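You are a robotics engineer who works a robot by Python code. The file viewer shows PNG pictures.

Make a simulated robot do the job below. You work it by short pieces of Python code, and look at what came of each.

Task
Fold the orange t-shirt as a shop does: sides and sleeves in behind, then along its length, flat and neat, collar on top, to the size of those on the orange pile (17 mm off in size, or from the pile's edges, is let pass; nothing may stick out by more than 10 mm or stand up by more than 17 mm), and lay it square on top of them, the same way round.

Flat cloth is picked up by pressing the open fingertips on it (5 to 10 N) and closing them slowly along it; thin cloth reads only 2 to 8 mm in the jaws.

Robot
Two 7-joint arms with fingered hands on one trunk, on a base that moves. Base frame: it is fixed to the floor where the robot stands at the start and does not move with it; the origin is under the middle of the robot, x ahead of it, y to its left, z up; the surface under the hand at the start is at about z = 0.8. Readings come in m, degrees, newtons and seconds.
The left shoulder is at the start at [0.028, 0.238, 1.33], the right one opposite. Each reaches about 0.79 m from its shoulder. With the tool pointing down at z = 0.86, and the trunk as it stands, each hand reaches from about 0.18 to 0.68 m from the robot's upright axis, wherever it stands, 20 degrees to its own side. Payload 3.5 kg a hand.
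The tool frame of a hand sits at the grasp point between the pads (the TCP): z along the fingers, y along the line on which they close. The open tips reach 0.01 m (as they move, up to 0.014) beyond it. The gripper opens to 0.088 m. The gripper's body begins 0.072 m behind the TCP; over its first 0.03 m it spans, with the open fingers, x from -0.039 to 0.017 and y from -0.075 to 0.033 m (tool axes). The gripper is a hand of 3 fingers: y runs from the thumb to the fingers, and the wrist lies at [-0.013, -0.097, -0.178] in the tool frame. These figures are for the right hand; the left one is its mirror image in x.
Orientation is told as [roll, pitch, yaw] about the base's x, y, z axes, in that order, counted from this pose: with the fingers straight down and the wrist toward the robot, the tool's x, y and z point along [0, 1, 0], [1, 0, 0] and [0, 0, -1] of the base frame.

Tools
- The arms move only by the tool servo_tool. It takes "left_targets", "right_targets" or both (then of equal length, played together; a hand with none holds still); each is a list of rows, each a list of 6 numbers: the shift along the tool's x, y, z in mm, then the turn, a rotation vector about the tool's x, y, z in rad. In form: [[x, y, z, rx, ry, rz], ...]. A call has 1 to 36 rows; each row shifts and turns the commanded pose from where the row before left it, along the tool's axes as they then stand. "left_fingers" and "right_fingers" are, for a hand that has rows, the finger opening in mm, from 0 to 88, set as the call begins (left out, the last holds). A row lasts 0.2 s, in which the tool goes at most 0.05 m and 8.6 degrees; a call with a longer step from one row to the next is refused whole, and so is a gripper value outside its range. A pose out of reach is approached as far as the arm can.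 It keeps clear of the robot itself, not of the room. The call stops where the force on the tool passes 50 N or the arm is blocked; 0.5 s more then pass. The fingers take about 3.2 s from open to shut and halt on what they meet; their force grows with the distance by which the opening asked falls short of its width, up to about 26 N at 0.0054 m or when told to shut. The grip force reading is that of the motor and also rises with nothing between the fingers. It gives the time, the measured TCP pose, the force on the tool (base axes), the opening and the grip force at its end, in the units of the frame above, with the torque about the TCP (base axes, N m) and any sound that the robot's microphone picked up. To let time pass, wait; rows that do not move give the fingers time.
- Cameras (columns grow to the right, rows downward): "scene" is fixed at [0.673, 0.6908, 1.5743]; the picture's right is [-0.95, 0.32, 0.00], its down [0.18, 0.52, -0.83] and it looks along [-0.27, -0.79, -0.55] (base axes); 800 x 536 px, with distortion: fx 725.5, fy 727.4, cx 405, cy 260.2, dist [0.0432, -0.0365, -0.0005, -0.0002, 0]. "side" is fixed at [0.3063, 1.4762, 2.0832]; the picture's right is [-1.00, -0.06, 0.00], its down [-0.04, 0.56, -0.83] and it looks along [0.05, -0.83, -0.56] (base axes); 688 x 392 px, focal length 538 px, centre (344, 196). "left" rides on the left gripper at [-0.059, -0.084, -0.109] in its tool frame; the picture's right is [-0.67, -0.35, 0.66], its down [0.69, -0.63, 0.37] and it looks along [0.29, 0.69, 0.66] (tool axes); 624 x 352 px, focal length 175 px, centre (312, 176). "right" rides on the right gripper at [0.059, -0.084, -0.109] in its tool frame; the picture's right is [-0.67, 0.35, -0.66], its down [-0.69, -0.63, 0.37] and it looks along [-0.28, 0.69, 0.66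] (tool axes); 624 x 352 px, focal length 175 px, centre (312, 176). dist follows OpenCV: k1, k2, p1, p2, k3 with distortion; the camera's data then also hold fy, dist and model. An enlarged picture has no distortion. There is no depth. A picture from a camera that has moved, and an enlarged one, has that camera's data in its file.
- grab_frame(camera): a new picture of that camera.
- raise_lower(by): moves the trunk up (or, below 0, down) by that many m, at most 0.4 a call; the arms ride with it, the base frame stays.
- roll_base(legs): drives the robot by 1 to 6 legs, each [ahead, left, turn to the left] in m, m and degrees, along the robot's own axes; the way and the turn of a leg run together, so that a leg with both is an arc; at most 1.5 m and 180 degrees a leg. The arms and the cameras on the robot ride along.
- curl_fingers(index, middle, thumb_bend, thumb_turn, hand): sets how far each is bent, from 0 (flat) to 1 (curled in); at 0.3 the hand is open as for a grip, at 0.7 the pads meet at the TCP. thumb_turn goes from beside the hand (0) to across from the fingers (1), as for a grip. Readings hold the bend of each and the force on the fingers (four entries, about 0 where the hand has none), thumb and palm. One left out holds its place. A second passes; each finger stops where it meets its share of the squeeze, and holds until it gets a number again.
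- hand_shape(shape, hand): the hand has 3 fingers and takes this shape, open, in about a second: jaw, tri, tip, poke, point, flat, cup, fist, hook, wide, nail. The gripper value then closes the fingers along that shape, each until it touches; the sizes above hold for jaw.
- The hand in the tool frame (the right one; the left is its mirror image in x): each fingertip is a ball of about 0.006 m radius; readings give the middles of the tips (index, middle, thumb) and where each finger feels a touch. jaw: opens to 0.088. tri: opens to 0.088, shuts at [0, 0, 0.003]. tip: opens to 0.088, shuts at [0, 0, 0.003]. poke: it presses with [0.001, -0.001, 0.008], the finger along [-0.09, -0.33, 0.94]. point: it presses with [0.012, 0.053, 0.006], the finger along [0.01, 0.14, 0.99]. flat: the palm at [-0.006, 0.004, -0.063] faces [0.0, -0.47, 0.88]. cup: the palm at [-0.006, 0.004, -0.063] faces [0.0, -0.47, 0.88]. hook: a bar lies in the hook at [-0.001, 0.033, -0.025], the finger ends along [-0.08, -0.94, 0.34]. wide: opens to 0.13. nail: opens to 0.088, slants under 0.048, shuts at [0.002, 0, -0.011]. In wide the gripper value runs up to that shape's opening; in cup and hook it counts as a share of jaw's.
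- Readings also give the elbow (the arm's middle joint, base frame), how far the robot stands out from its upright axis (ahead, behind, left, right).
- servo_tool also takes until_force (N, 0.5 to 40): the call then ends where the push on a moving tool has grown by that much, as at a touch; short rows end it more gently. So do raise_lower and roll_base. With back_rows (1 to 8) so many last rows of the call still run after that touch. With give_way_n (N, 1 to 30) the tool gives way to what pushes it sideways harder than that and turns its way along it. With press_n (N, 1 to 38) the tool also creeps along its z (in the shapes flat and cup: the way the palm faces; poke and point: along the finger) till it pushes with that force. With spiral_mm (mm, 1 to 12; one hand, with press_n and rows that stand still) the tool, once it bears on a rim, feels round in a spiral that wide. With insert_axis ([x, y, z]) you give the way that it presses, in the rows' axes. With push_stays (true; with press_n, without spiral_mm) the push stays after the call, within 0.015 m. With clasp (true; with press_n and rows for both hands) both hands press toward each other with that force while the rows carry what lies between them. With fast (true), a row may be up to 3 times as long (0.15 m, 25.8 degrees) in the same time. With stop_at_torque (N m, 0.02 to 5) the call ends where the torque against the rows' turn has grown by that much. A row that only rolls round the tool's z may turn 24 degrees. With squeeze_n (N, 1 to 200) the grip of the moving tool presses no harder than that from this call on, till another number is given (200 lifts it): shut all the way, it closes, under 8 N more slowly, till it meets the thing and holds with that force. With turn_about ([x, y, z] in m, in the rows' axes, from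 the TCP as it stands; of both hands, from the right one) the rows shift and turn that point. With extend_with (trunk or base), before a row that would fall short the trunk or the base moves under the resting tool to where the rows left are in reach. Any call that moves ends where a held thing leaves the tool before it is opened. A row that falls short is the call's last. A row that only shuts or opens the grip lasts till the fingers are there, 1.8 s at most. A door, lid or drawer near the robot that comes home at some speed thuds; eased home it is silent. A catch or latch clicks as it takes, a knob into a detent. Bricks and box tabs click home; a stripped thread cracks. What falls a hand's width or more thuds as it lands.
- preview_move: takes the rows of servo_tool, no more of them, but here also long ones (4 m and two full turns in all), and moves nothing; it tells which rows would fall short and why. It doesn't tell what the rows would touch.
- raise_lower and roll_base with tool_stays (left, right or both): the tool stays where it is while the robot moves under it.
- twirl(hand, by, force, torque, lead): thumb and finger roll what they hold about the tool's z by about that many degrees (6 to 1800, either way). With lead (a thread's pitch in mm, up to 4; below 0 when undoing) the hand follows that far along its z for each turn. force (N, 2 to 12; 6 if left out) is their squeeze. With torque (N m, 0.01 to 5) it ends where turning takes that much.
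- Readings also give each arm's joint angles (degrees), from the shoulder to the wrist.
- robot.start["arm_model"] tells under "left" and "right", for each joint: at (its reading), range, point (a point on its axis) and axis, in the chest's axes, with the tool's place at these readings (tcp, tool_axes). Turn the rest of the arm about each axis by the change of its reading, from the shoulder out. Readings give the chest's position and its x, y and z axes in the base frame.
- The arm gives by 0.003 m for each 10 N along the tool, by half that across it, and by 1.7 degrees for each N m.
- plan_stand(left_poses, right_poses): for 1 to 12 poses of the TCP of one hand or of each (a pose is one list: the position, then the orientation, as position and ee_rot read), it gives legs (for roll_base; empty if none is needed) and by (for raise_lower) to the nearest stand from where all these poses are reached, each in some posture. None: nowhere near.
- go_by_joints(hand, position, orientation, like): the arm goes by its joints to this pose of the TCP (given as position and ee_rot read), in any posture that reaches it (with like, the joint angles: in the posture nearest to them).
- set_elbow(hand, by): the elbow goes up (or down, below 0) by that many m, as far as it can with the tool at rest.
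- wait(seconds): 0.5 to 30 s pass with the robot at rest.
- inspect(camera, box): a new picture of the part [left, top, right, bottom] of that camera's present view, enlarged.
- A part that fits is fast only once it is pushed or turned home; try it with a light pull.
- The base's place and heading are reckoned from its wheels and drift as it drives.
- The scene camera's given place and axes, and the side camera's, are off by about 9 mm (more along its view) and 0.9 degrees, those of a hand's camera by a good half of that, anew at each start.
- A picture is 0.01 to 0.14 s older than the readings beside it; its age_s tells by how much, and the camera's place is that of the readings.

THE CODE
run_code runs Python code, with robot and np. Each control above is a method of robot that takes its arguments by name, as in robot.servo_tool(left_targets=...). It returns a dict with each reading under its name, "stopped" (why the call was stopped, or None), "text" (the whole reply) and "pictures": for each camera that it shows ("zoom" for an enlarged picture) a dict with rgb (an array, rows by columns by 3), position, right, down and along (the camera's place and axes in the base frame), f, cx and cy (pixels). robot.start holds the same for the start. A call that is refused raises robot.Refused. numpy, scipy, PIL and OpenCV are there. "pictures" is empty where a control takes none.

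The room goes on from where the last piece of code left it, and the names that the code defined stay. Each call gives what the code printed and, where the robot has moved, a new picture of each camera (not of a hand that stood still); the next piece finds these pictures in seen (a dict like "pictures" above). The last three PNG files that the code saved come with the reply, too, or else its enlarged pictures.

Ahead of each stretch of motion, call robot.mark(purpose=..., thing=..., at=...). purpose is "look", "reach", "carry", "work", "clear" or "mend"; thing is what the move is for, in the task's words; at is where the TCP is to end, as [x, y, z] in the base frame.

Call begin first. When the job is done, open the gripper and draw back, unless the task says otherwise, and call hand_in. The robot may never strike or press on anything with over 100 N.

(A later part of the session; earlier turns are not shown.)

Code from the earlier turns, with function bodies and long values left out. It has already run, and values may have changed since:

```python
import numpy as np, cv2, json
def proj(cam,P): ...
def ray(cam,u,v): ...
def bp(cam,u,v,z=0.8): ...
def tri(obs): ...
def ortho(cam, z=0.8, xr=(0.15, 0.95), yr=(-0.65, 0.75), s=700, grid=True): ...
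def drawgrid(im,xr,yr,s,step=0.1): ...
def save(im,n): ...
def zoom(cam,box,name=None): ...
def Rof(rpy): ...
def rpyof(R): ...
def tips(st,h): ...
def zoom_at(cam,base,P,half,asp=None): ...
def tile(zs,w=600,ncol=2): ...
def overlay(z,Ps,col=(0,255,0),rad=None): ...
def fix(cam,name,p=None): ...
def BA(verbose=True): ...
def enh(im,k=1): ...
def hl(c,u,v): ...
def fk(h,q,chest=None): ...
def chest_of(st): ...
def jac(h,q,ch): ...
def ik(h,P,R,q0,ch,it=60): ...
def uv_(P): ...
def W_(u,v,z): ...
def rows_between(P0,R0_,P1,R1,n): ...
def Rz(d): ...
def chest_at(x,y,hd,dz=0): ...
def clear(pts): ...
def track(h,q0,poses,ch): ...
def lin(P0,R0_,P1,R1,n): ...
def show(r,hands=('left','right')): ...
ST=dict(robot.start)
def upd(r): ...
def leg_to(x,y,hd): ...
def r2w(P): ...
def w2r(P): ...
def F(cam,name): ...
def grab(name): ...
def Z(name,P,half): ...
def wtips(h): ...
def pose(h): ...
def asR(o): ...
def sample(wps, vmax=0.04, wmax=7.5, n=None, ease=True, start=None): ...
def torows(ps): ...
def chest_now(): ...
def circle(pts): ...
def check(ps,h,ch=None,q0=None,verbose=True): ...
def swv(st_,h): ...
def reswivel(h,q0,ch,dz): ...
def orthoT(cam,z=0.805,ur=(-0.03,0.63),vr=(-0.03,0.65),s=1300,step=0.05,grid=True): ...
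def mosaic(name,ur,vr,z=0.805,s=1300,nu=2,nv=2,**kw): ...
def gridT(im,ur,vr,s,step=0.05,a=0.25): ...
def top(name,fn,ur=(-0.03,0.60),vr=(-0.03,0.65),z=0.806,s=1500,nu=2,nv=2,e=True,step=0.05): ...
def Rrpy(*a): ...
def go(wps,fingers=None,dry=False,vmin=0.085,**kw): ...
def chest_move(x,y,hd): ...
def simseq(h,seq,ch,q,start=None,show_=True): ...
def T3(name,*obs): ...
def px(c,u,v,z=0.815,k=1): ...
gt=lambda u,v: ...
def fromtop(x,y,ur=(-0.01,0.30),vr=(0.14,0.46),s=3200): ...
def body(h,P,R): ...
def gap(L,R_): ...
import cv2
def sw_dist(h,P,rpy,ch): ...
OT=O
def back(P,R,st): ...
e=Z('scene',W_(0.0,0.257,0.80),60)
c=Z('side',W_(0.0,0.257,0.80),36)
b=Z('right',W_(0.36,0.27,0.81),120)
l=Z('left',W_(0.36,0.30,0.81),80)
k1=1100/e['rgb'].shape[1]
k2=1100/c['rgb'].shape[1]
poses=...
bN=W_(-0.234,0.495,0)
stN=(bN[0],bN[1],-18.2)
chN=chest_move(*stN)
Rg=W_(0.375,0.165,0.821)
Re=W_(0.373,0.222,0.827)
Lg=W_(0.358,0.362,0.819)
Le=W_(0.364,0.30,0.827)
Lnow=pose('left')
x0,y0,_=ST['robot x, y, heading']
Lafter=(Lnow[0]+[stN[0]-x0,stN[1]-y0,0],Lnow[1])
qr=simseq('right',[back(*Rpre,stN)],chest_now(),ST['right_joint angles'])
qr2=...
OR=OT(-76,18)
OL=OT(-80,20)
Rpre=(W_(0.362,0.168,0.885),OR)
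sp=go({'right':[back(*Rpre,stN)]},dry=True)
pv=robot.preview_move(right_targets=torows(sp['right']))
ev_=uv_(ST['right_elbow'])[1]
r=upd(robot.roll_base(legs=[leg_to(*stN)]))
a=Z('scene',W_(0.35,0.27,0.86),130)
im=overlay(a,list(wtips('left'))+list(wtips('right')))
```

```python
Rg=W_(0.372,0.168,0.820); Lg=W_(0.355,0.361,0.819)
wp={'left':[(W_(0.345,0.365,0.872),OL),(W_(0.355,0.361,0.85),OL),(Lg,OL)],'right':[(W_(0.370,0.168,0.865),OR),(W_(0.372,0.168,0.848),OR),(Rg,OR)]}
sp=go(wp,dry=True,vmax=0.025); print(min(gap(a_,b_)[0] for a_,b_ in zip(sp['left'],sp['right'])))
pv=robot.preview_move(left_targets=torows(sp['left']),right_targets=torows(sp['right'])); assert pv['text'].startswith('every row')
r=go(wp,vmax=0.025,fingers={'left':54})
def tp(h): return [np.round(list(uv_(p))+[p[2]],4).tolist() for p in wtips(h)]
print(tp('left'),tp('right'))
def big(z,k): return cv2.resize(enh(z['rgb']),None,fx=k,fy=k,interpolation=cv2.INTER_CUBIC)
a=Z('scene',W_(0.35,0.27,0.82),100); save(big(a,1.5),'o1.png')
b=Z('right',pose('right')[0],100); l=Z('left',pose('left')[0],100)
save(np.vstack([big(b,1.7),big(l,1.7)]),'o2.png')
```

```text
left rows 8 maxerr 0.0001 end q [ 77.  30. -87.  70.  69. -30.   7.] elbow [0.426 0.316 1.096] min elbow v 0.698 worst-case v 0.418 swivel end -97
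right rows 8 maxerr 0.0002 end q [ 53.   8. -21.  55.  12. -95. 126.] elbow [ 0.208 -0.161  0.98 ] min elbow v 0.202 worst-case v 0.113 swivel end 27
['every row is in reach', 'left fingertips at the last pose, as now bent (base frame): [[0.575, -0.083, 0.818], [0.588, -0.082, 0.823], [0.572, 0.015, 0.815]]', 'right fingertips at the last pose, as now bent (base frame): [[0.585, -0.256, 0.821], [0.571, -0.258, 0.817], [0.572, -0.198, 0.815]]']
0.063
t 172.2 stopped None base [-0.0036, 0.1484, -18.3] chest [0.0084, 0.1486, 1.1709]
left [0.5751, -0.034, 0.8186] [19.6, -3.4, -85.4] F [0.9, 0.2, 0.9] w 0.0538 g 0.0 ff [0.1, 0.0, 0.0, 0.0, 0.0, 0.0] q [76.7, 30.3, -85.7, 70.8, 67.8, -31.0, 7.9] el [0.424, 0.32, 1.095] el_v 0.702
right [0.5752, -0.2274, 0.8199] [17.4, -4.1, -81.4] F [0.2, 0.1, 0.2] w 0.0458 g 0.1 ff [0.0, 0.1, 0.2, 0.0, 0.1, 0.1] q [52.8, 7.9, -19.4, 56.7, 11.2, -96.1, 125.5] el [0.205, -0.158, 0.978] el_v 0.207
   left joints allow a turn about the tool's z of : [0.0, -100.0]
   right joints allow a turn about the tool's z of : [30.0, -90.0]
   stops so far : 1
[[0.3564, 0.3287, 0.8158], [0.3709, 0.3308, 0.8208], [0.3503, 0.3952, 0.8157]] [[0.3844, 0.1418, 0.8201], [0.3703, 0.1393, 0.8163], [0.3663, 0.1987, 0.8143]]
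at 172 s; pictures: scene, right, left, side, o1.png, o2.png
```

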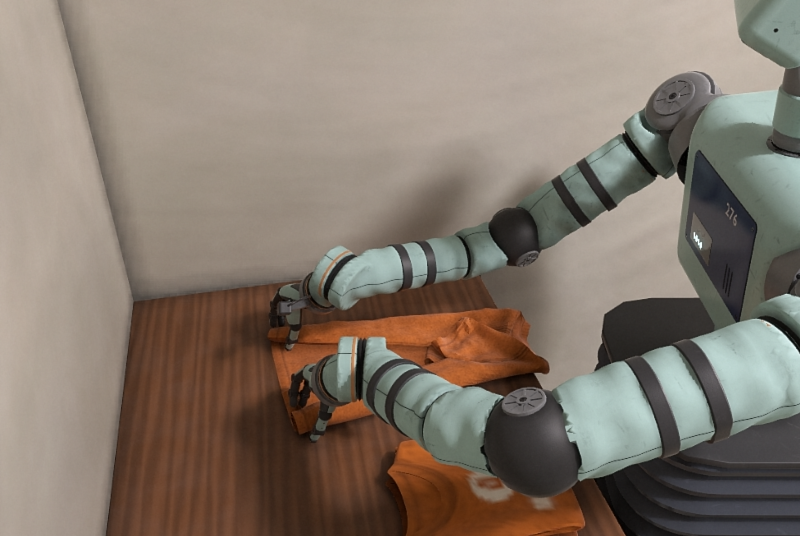

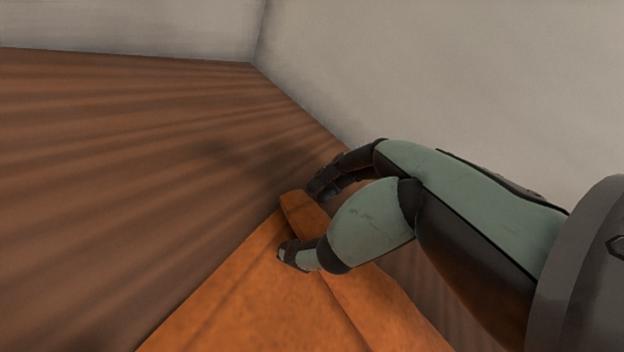

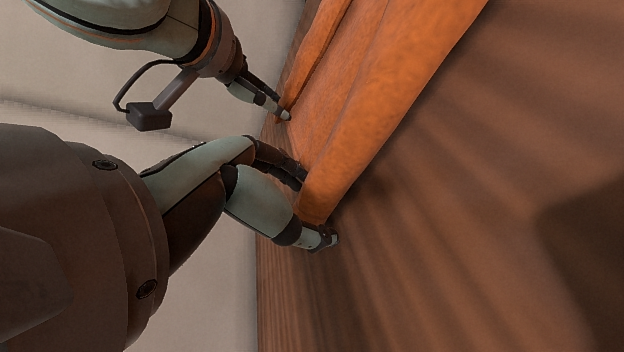

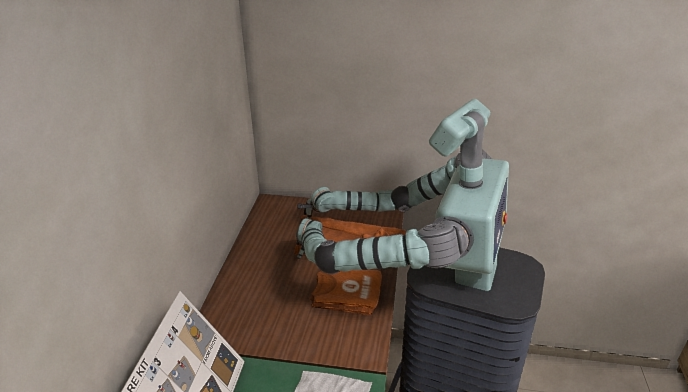

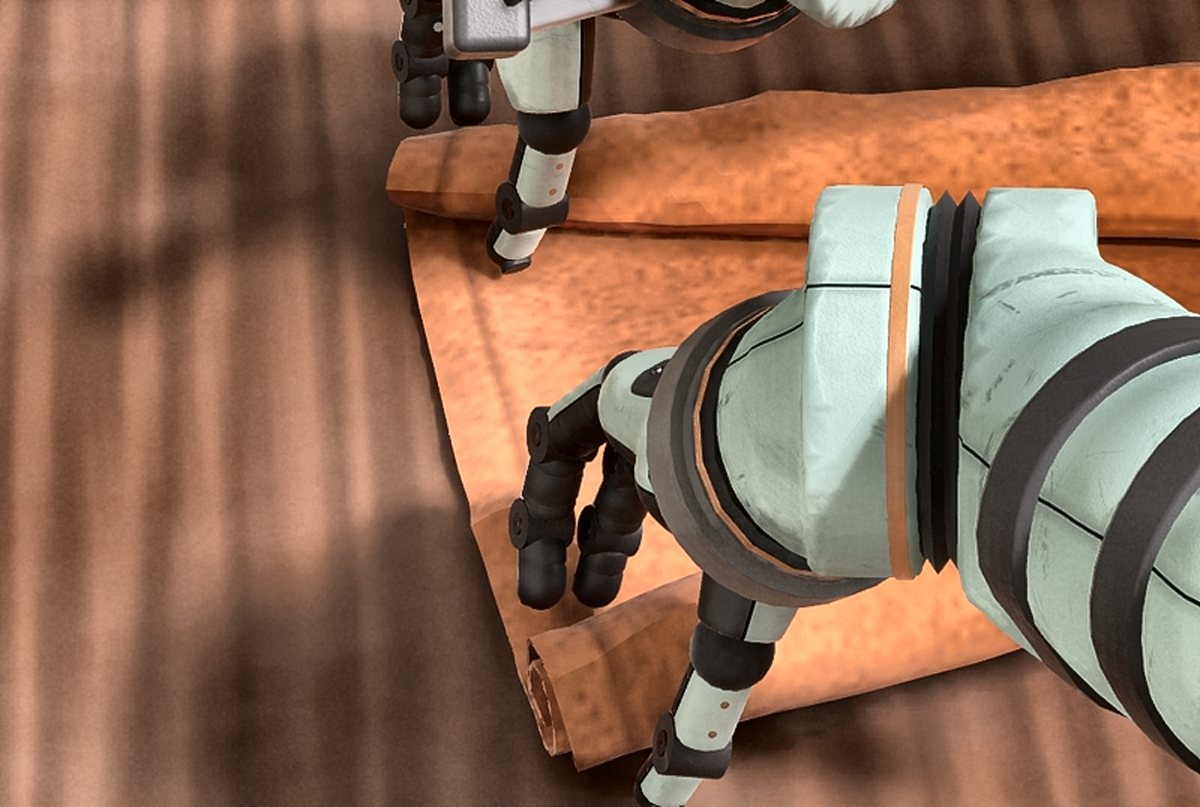

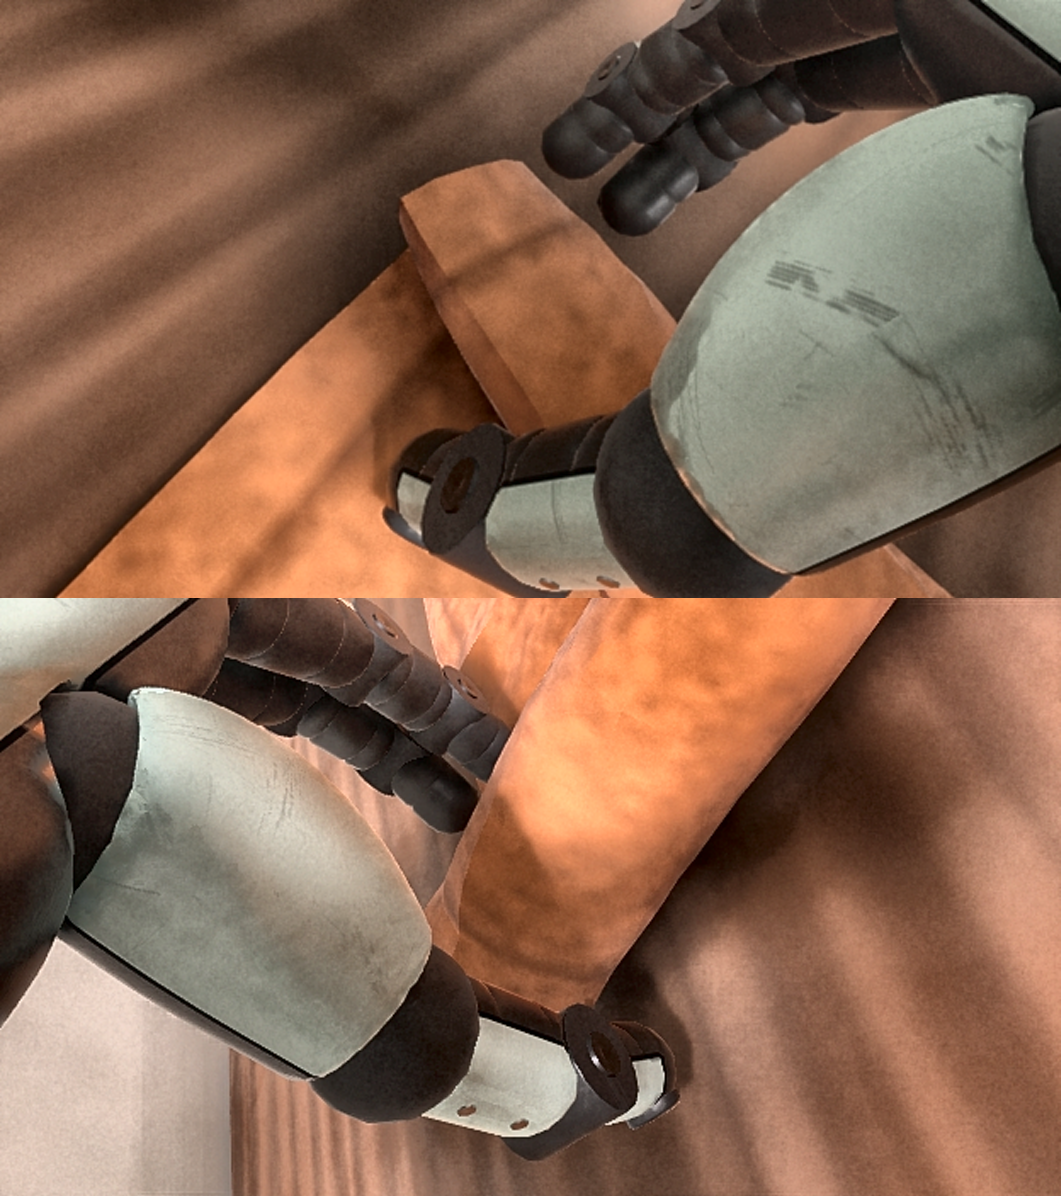

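```python
robot.mark(purpose='work',thing='orange t-shirt (fold the hem flaps further in)',at=list(W_(0.371,0.222,0.828)))
r=upd(robot.servo_tool(left_targets=[[0]*6]*2,right_targets=[[0]*6]*2,left_fingers=0,right_fingers=0)); show(r)
a=Z('scene',W_(0.35,0.27,0.82),100); save(big(a,1.5),'o1.png')
b=Z('right',pose('right')[0],100); l=Z('left',pose('left')[0],100)
save(np.vstack([big(b,1.7),big(l,1.7)]),'o2.png')
```

```text
t 175.0 stopped None base [-0.0036, 0.1484, -18.3] chest [0.0082, 0.1487, 1.1709]
left [0.5751, -0.0338, 0.819] [19.6, -3.4, -85.4] F [1.0, 0.2, 1.4] w 0.0 g 26.2 ff [0.0, 0.1, 0.0, 0.0, 0.0, 0.0] q [76.7, 30.3, -85.7, 70.8, 67.8, -31.0, 7.9] el [0.424, 0.32, 1.095] el_v 0.702
right [0.5751, -0.2273, 0.8202] [17.5, -4.1, -81.4] F [0.3, -0.3, 0.7] w 0.0 g 26.2 ff [0.0, 0.0, 0.0, 0.0, 0.0, 0.1] q [52.8, 7.9, -19.4, 56.7, 11.3, -96.1, 125.5] el [0.205, -0.158, 0.978] el_v 0.207
   left_mean force : [0.99, 0.12, 1.04]
   right_mean force : [0.2, -0.09, 0.33]
   left joints allow a turn about the tool's z of : [0.0, -100.0]
   right joints allow a turn about the tool's z of : [30.0, -90.0]
   stops so far : 1
at 175 s; pictures: scene, right, left, side, o1.png, o2.png
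```

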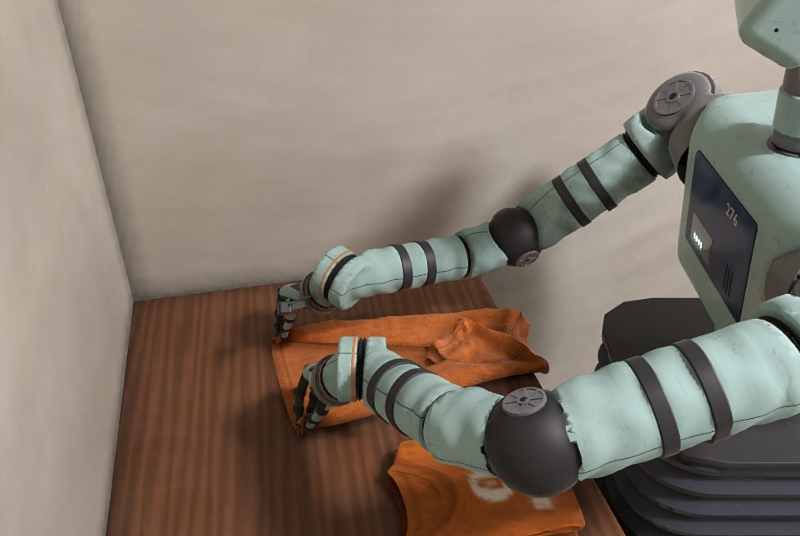

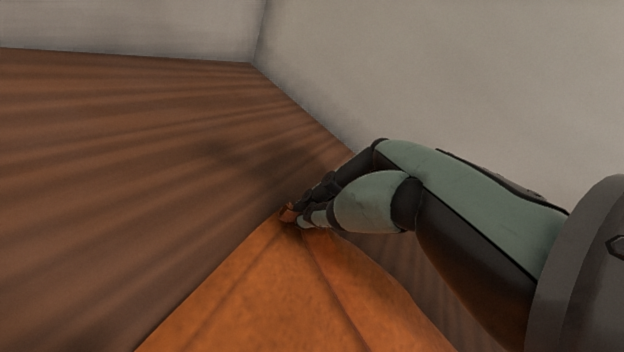

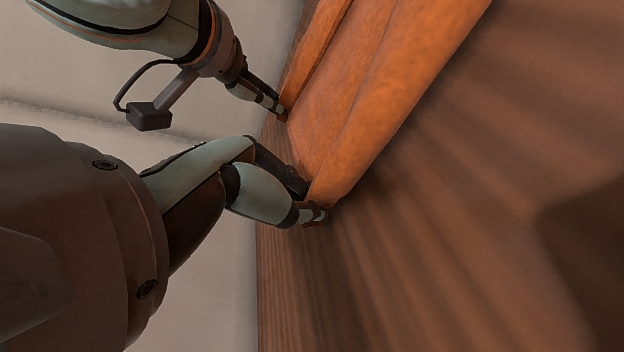

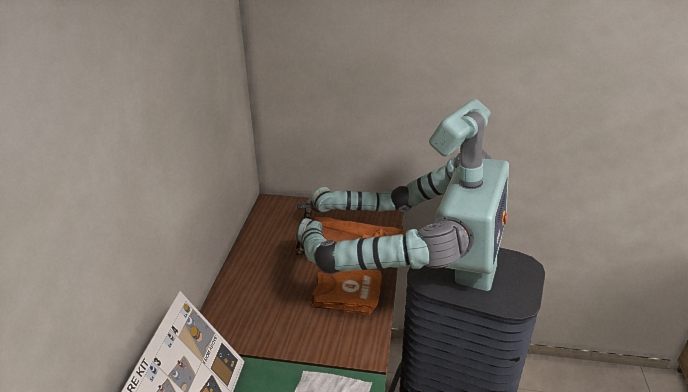

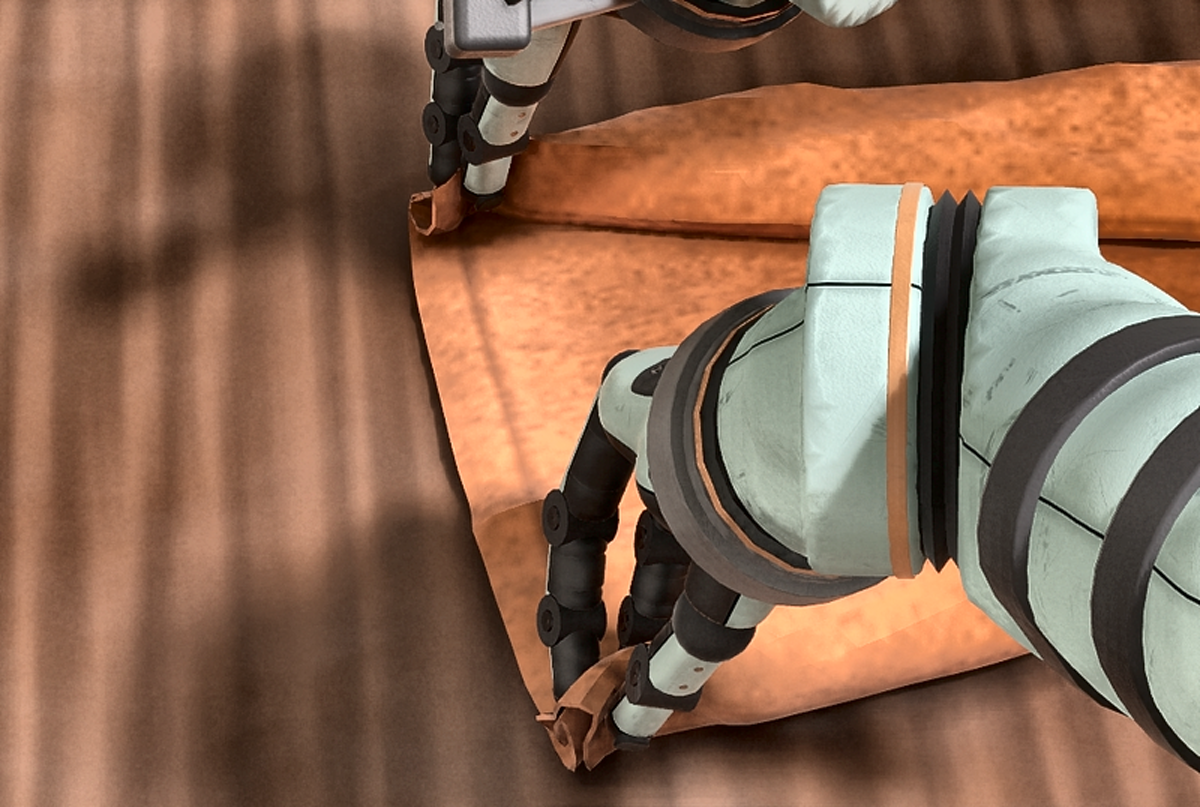

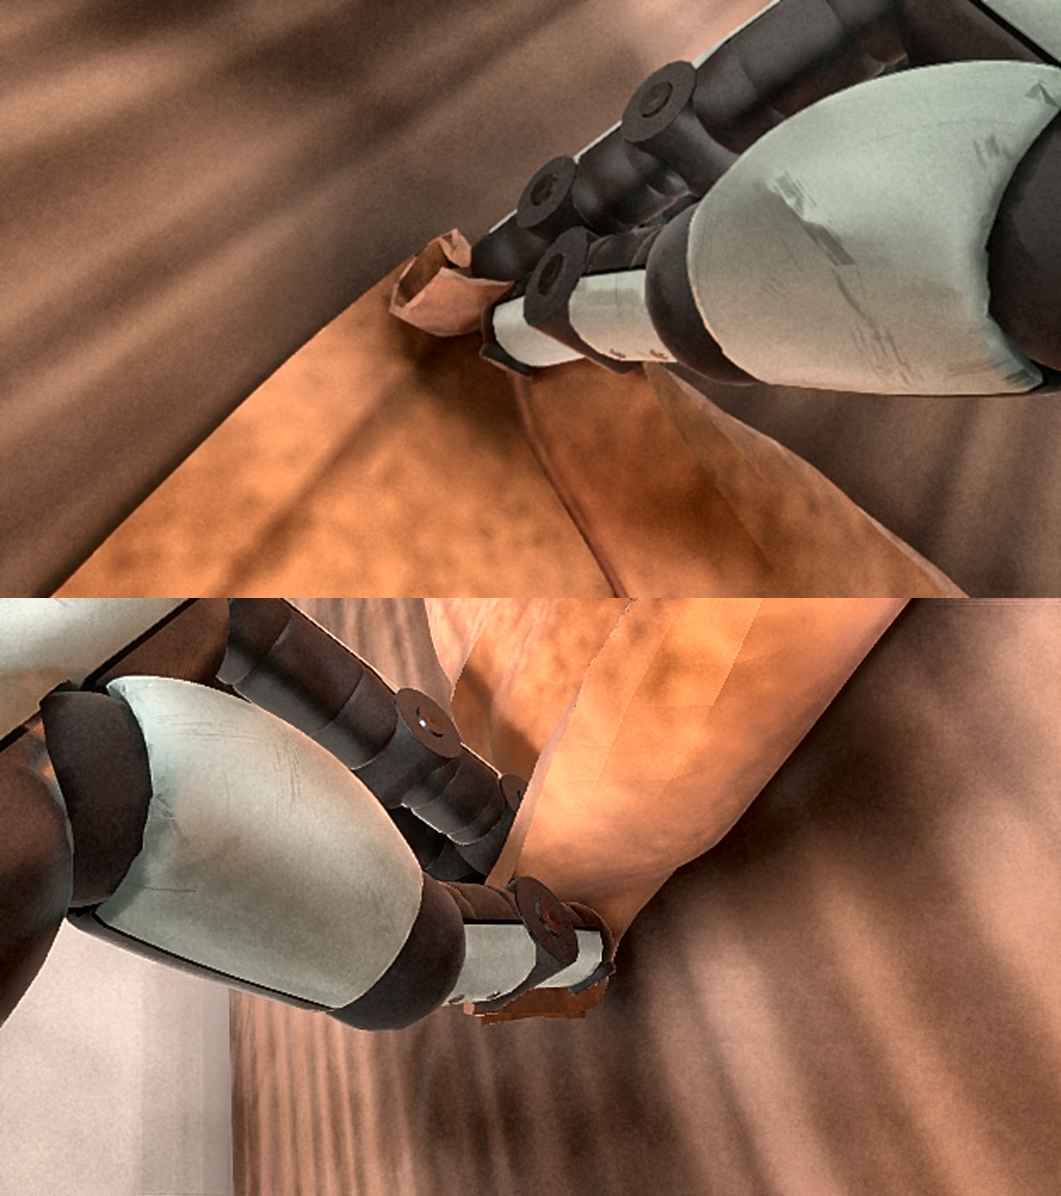

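```python
wp={'left':[(W_(0.355,0.355,0.830),OL),(W_(0.356,0.347,0.833),OL)],'right':[(W_(0.372,0.187,0.834),OR),(W_(0.371,0.210,0.830),OR)]}
sp=go(wp,dry=True,vmax=0.012); print(min(gap(a_,b_)[0] for a_,b_ in zip(sp['left'],sp['right'])))
pv=robot.preview_move(left_targets=torows(sp['left']),right_targets=torows(sp['right'])); assert pv['text'].startswith('every row')
r=go(wp,vmax=0.012,quiet=True); print(r['stopped'],tp('left'),tp('right'))
a=Z('scene',W_(0.30,0.27,0.82),120); save(big(a,1.5),'o1.png')
b=Z('right',pose('right')[0],130); l=Z('left',pose('left')[0],130)
save(np.vstack([big(b,1.7),big(l,1.7)]),'o2.png')
top('scene','o3.png',ur=(-0.06,0.42),vr=(0.1,0.42),z=0.812,s=2000,step=0.02);
```

```text
left rows 6 maxerr 0.0001 end q [ 79.  28. -86.  68.  71. -32.   7.] elbow [0.426 0.306 1.101] min elbow v 0.688 worst-case v 0.412 swivel end -96
right rows 6 maxerr 0.0001 end q [  54.    4.  -20.   56.   10. -100.  129.] elbow [ 0.213 -0.135  0.98 ] min elbow v 0.209 worst-case v 0.145 swivel end 23
['every row is in reach', 'left fingertips at the last pose, as now bent (base frame): [[0.572, -0.052, 0.828], [0.586, -0.051, 0.833], [0.574, -0.039, 0.83]]', 'right fingertips at the last pose, as now bent (base frame): [[0.585, -0.188, 0.829], [0.57, -0.191, 0.824], [0.578, -0.184, 0.827]]']
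0.025
None [[0.3535, 0.3437, 0.828], [0.3676, 0.3479, 0.8329], [0.3545, 0.3576, 0.8297]] [[0.3786, 0.2093, 0.8301], [0.3631, 0.206, 0.8234], [0.3708, 0.213, 0.8262]]
at 177 s; pictures: scene, right, left, side, o1.png, o2.png, o3.png
```

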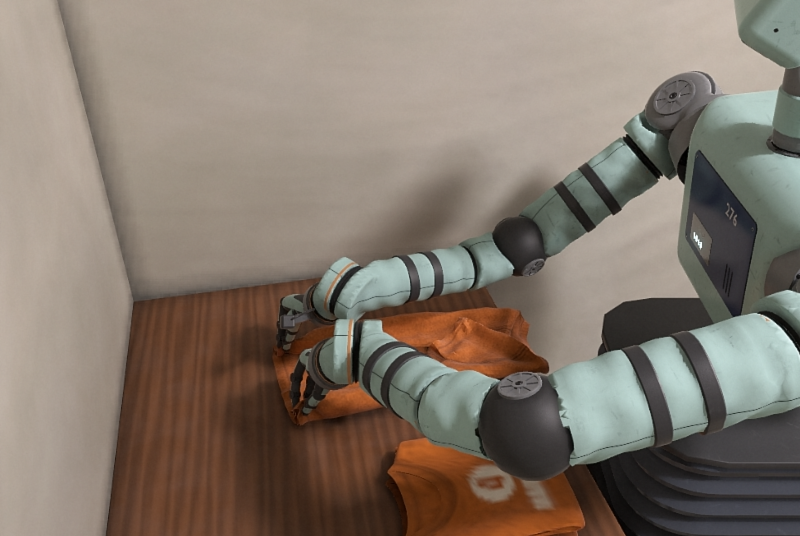

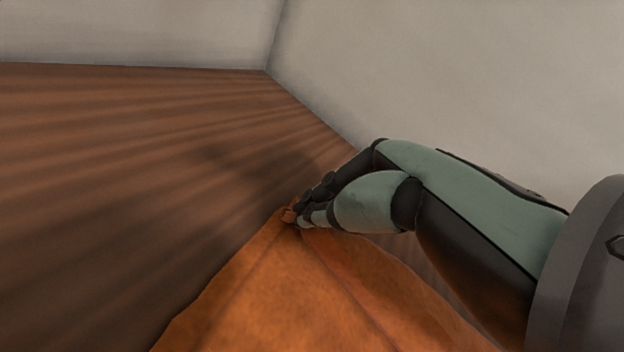

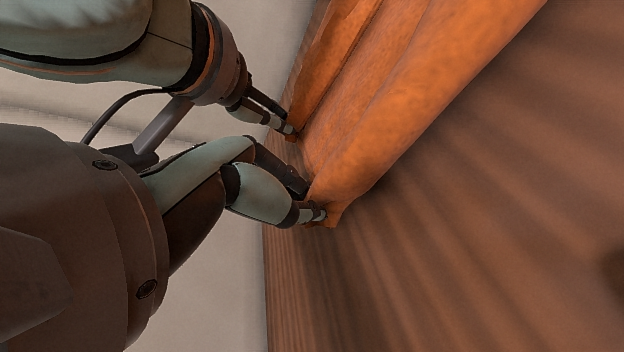

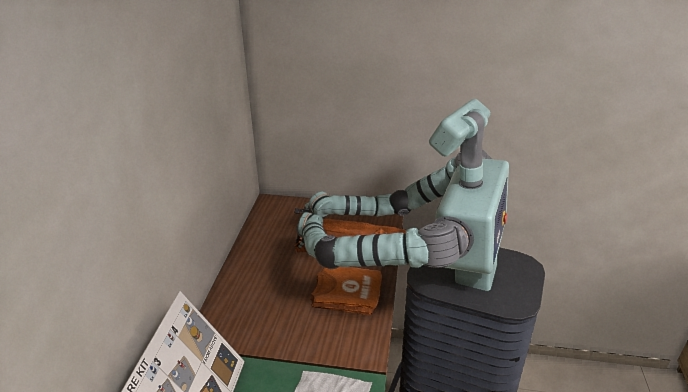

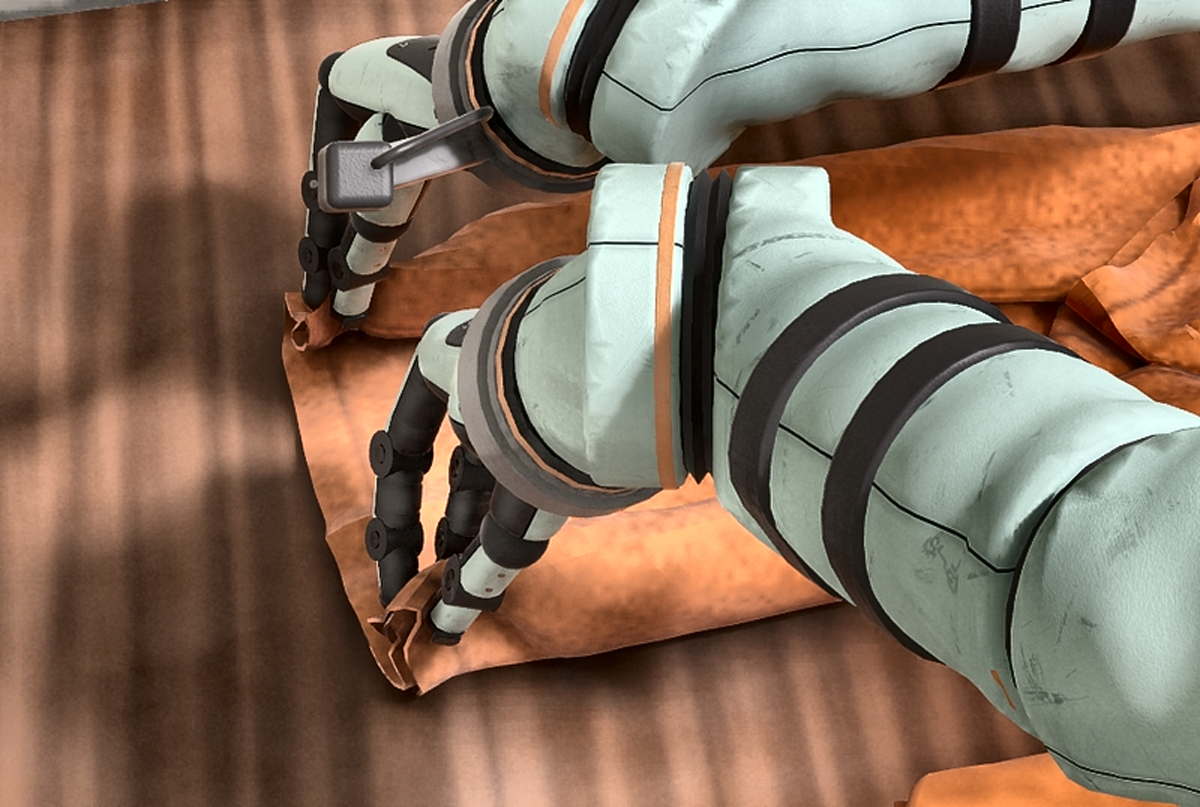

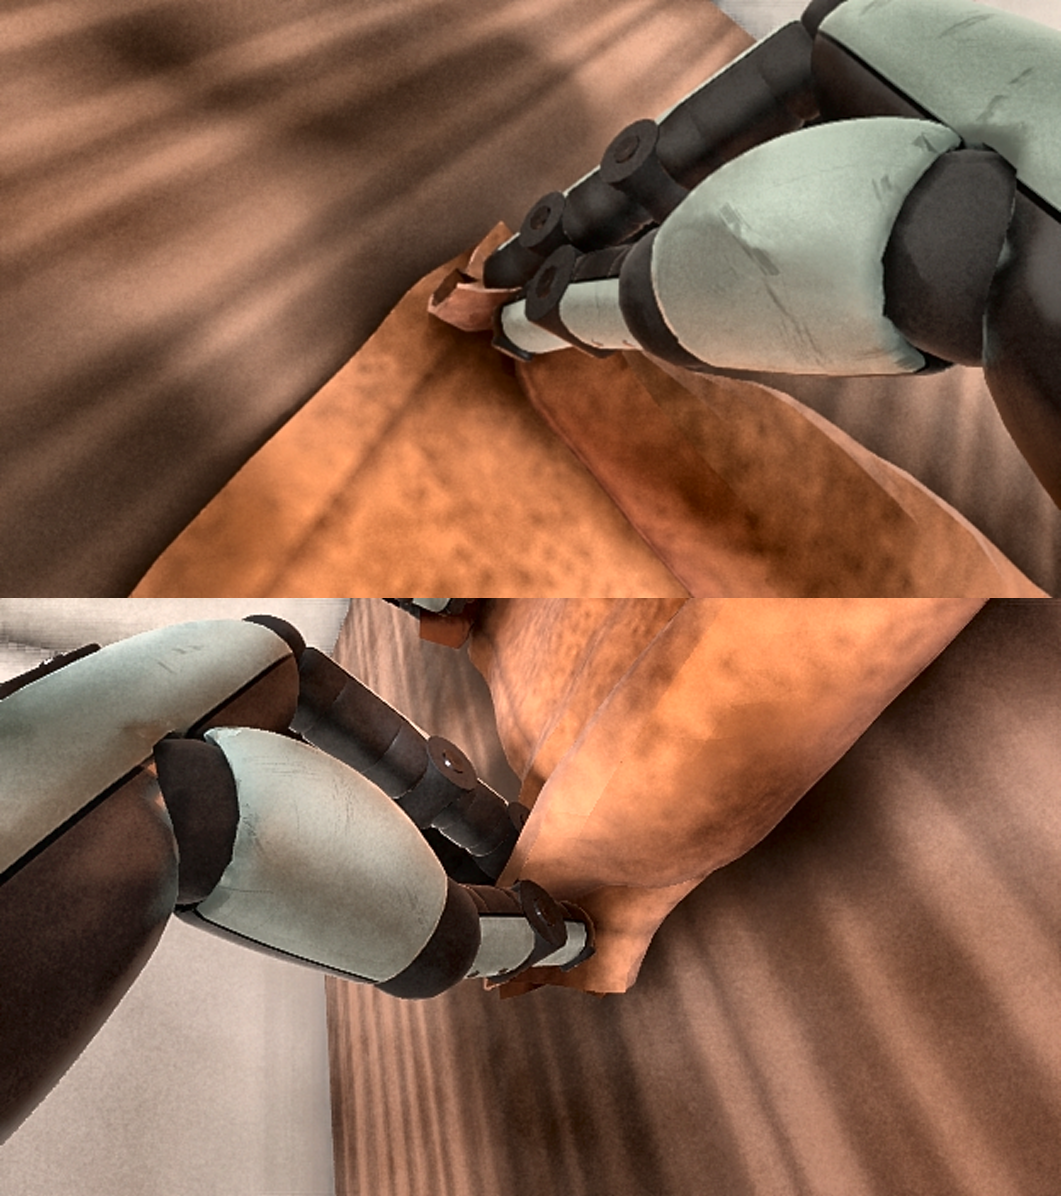

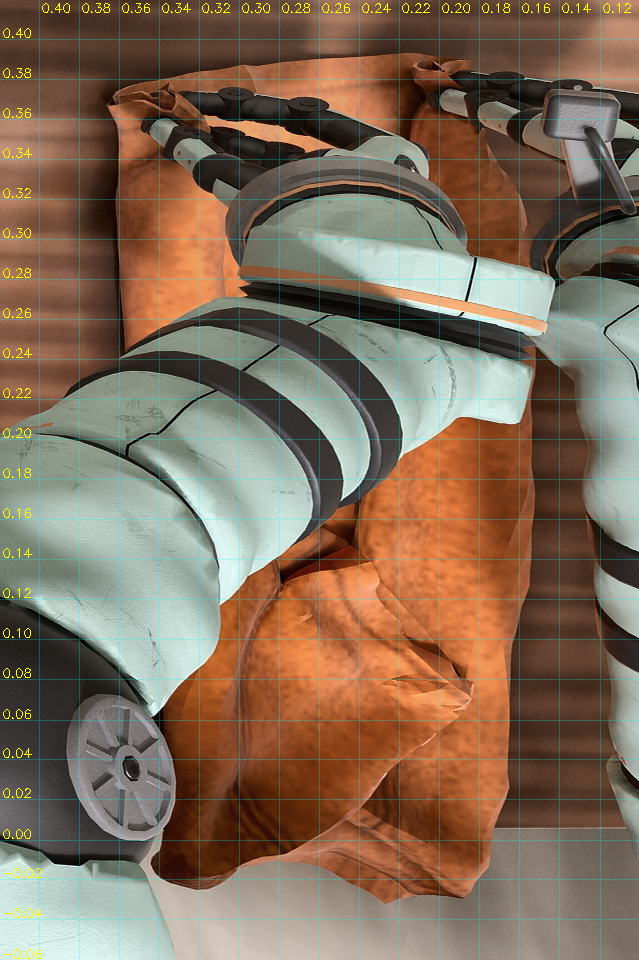

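```python
print('bump',uv_(bp(a,327/1.5,537/1.5,0.8077)))
print('hem right end',uv_(bp(a,283/1.5,340/1.5,0.806)),uv_(bp(b,420/1.7,282/1.7,0.806)))
T3('R corner',(a,286,294,1.5),(b,501,222,1.7))
print('free edge (right cam, z .808)',[uv_(bp(b,x/1.7,y/1.7,0.808)).round(3).tolist() for x,y in ((517,380),(600,490),(690,595))])
l2=Z('left',W_(0.22,0.21,0.82),110); b2=grab('right')
save(np.vstack([big(l2,2),big(b2,2)]),'o2.png')
c=Z('side',W_(0.2,0.26,0.82),60); save(big(c,1.8),'o1.png')
```

```text
bump [0.387 0.294]
hem right end [0.392 0.201] [0.391 0.208]
R corner [0.389 0.185] z 0.8111 [0.001 0.001]
free edge (right cam, z .808) [[0.363, 0.211], [0.337, 0.216], [0.312, 0.218]]
at 177 s; pictures: o2.png, o1.png
```

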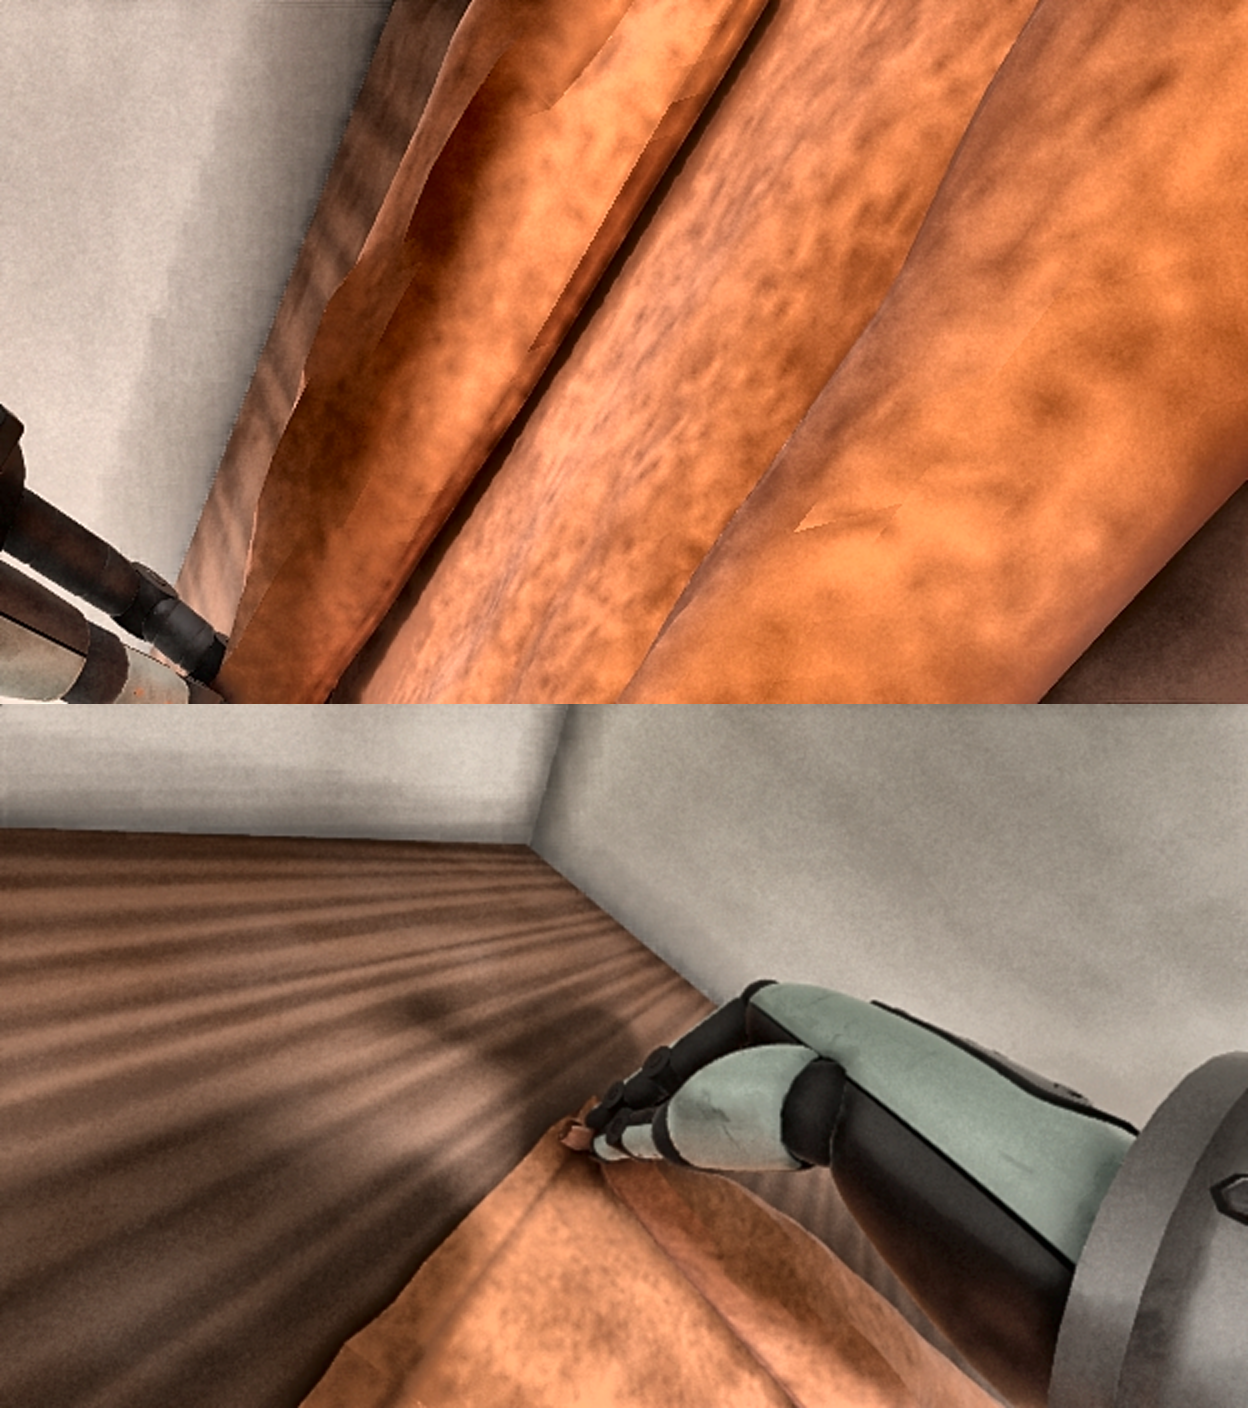

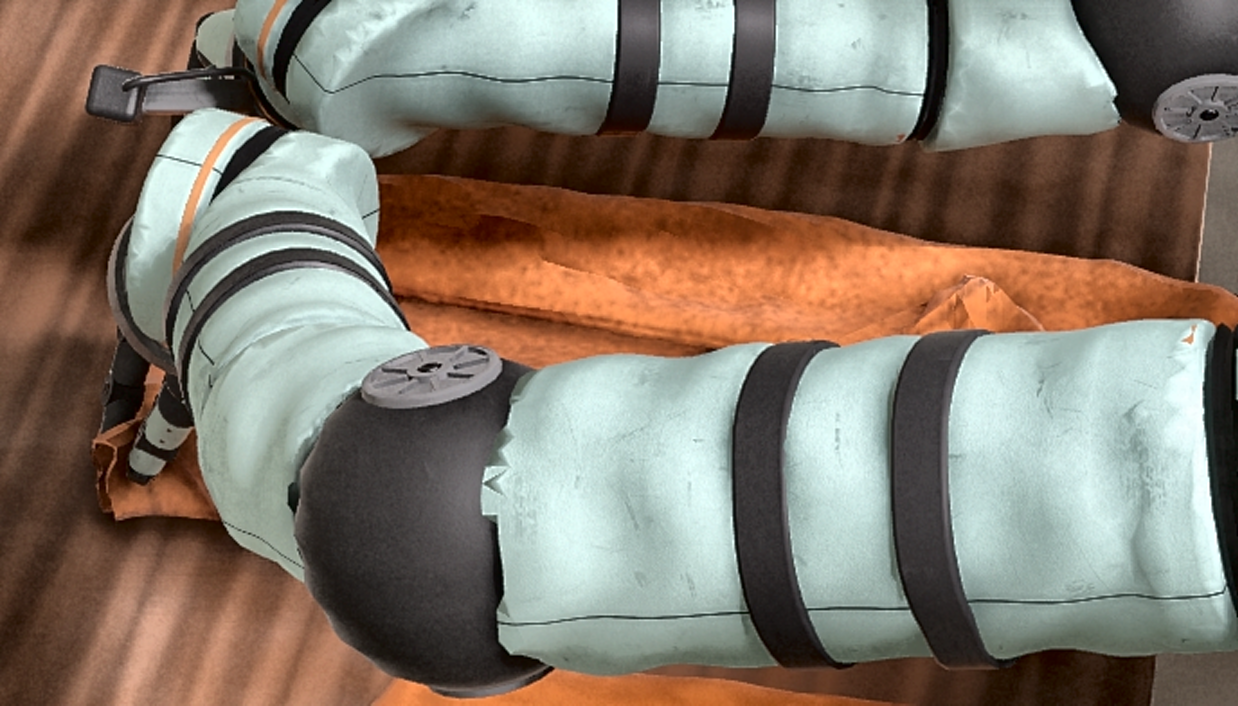

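```python
robot.mark(purpose='clear',thing='orange t-shirt (right hem flap)',at=list(W_(0.36,0.20,0.875)))
wp={'right':[(W_(0.371,0.214,0.837),OR)]}
print(gap(pose('left'),wp['right'][0]),gap(pose('left'),(W_(0.371,0.216,0.85),OR)),gap(pose('left'),(W_(0.355,0.195,0.878),OR)))
r=go(wp,n=2,ease=False,quiet=True)
P0,R0=pose('right')
pts_=[W_(0.371,0.214,0.837),W_(0.371,0.214,0.837),W_(0.371,0.215,0.839),W_(0.371,0.216,0.843),W_(0.371,0.216,0.848),W_(0.370,0.215,0.855),W_(0.367,0.210,0.864),W_(0.361,0.202,0.872),W_(0.356,0.196,0.877),W_(0.355,0.195,0.878)]
rows=torows([(P0,R0)]+[(p,OR) for p in pts_])
pv=robot.preview_move(right_targets=rows); print(pv['text'][:200])
r=upd(robot.servo_tool(right_targets=rows,right_fingers=36)); show(r,['right'])
a=Z('scene',W_(0.30,0.25,0.82),120); save(big(a,1.5),'o1.png')
l2=Z('left',W_(0.27,0.21,0.82),130); b2=grab('right')
save(np.vstack([big(l2,2),big(b2,2)]),'o2.png')
```

```text
(0.023, (12, 13)) (0.026, (12, 13)) (0.061, (13, 13))
every row is in reach
right fingertips at the last pose, as now bent (base frame): [[0.567, -0.201, 0.877], [0.552, -0.204, 0.871], [0.56, -0.197, 0.875]]
t 179.8 stopped None base [-0.0036, 0.1484, -18.3] chest [0.0086, 0.1487, 1.1704]
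right [0.56, -0.1996, 0.878] [17.4, -4.5, -81.3] F [1.0, 0.5, 0.1] w 0.0354 g 0.1 ff [0.1, 0.1, 0.0, 0.0, 0.1, 0.0] q [50.8, 4.4, -14.9, 71.4, 13.4, -112.4, 125.6] el [0.2, -0.142, 0.968] el_v 0.222
   right joints allow a turn about the tool's z of : [50.0, -100.0]
   stops so far : 1
at 180 s; pictures: scene, right, side, o1.png, o2.png
```

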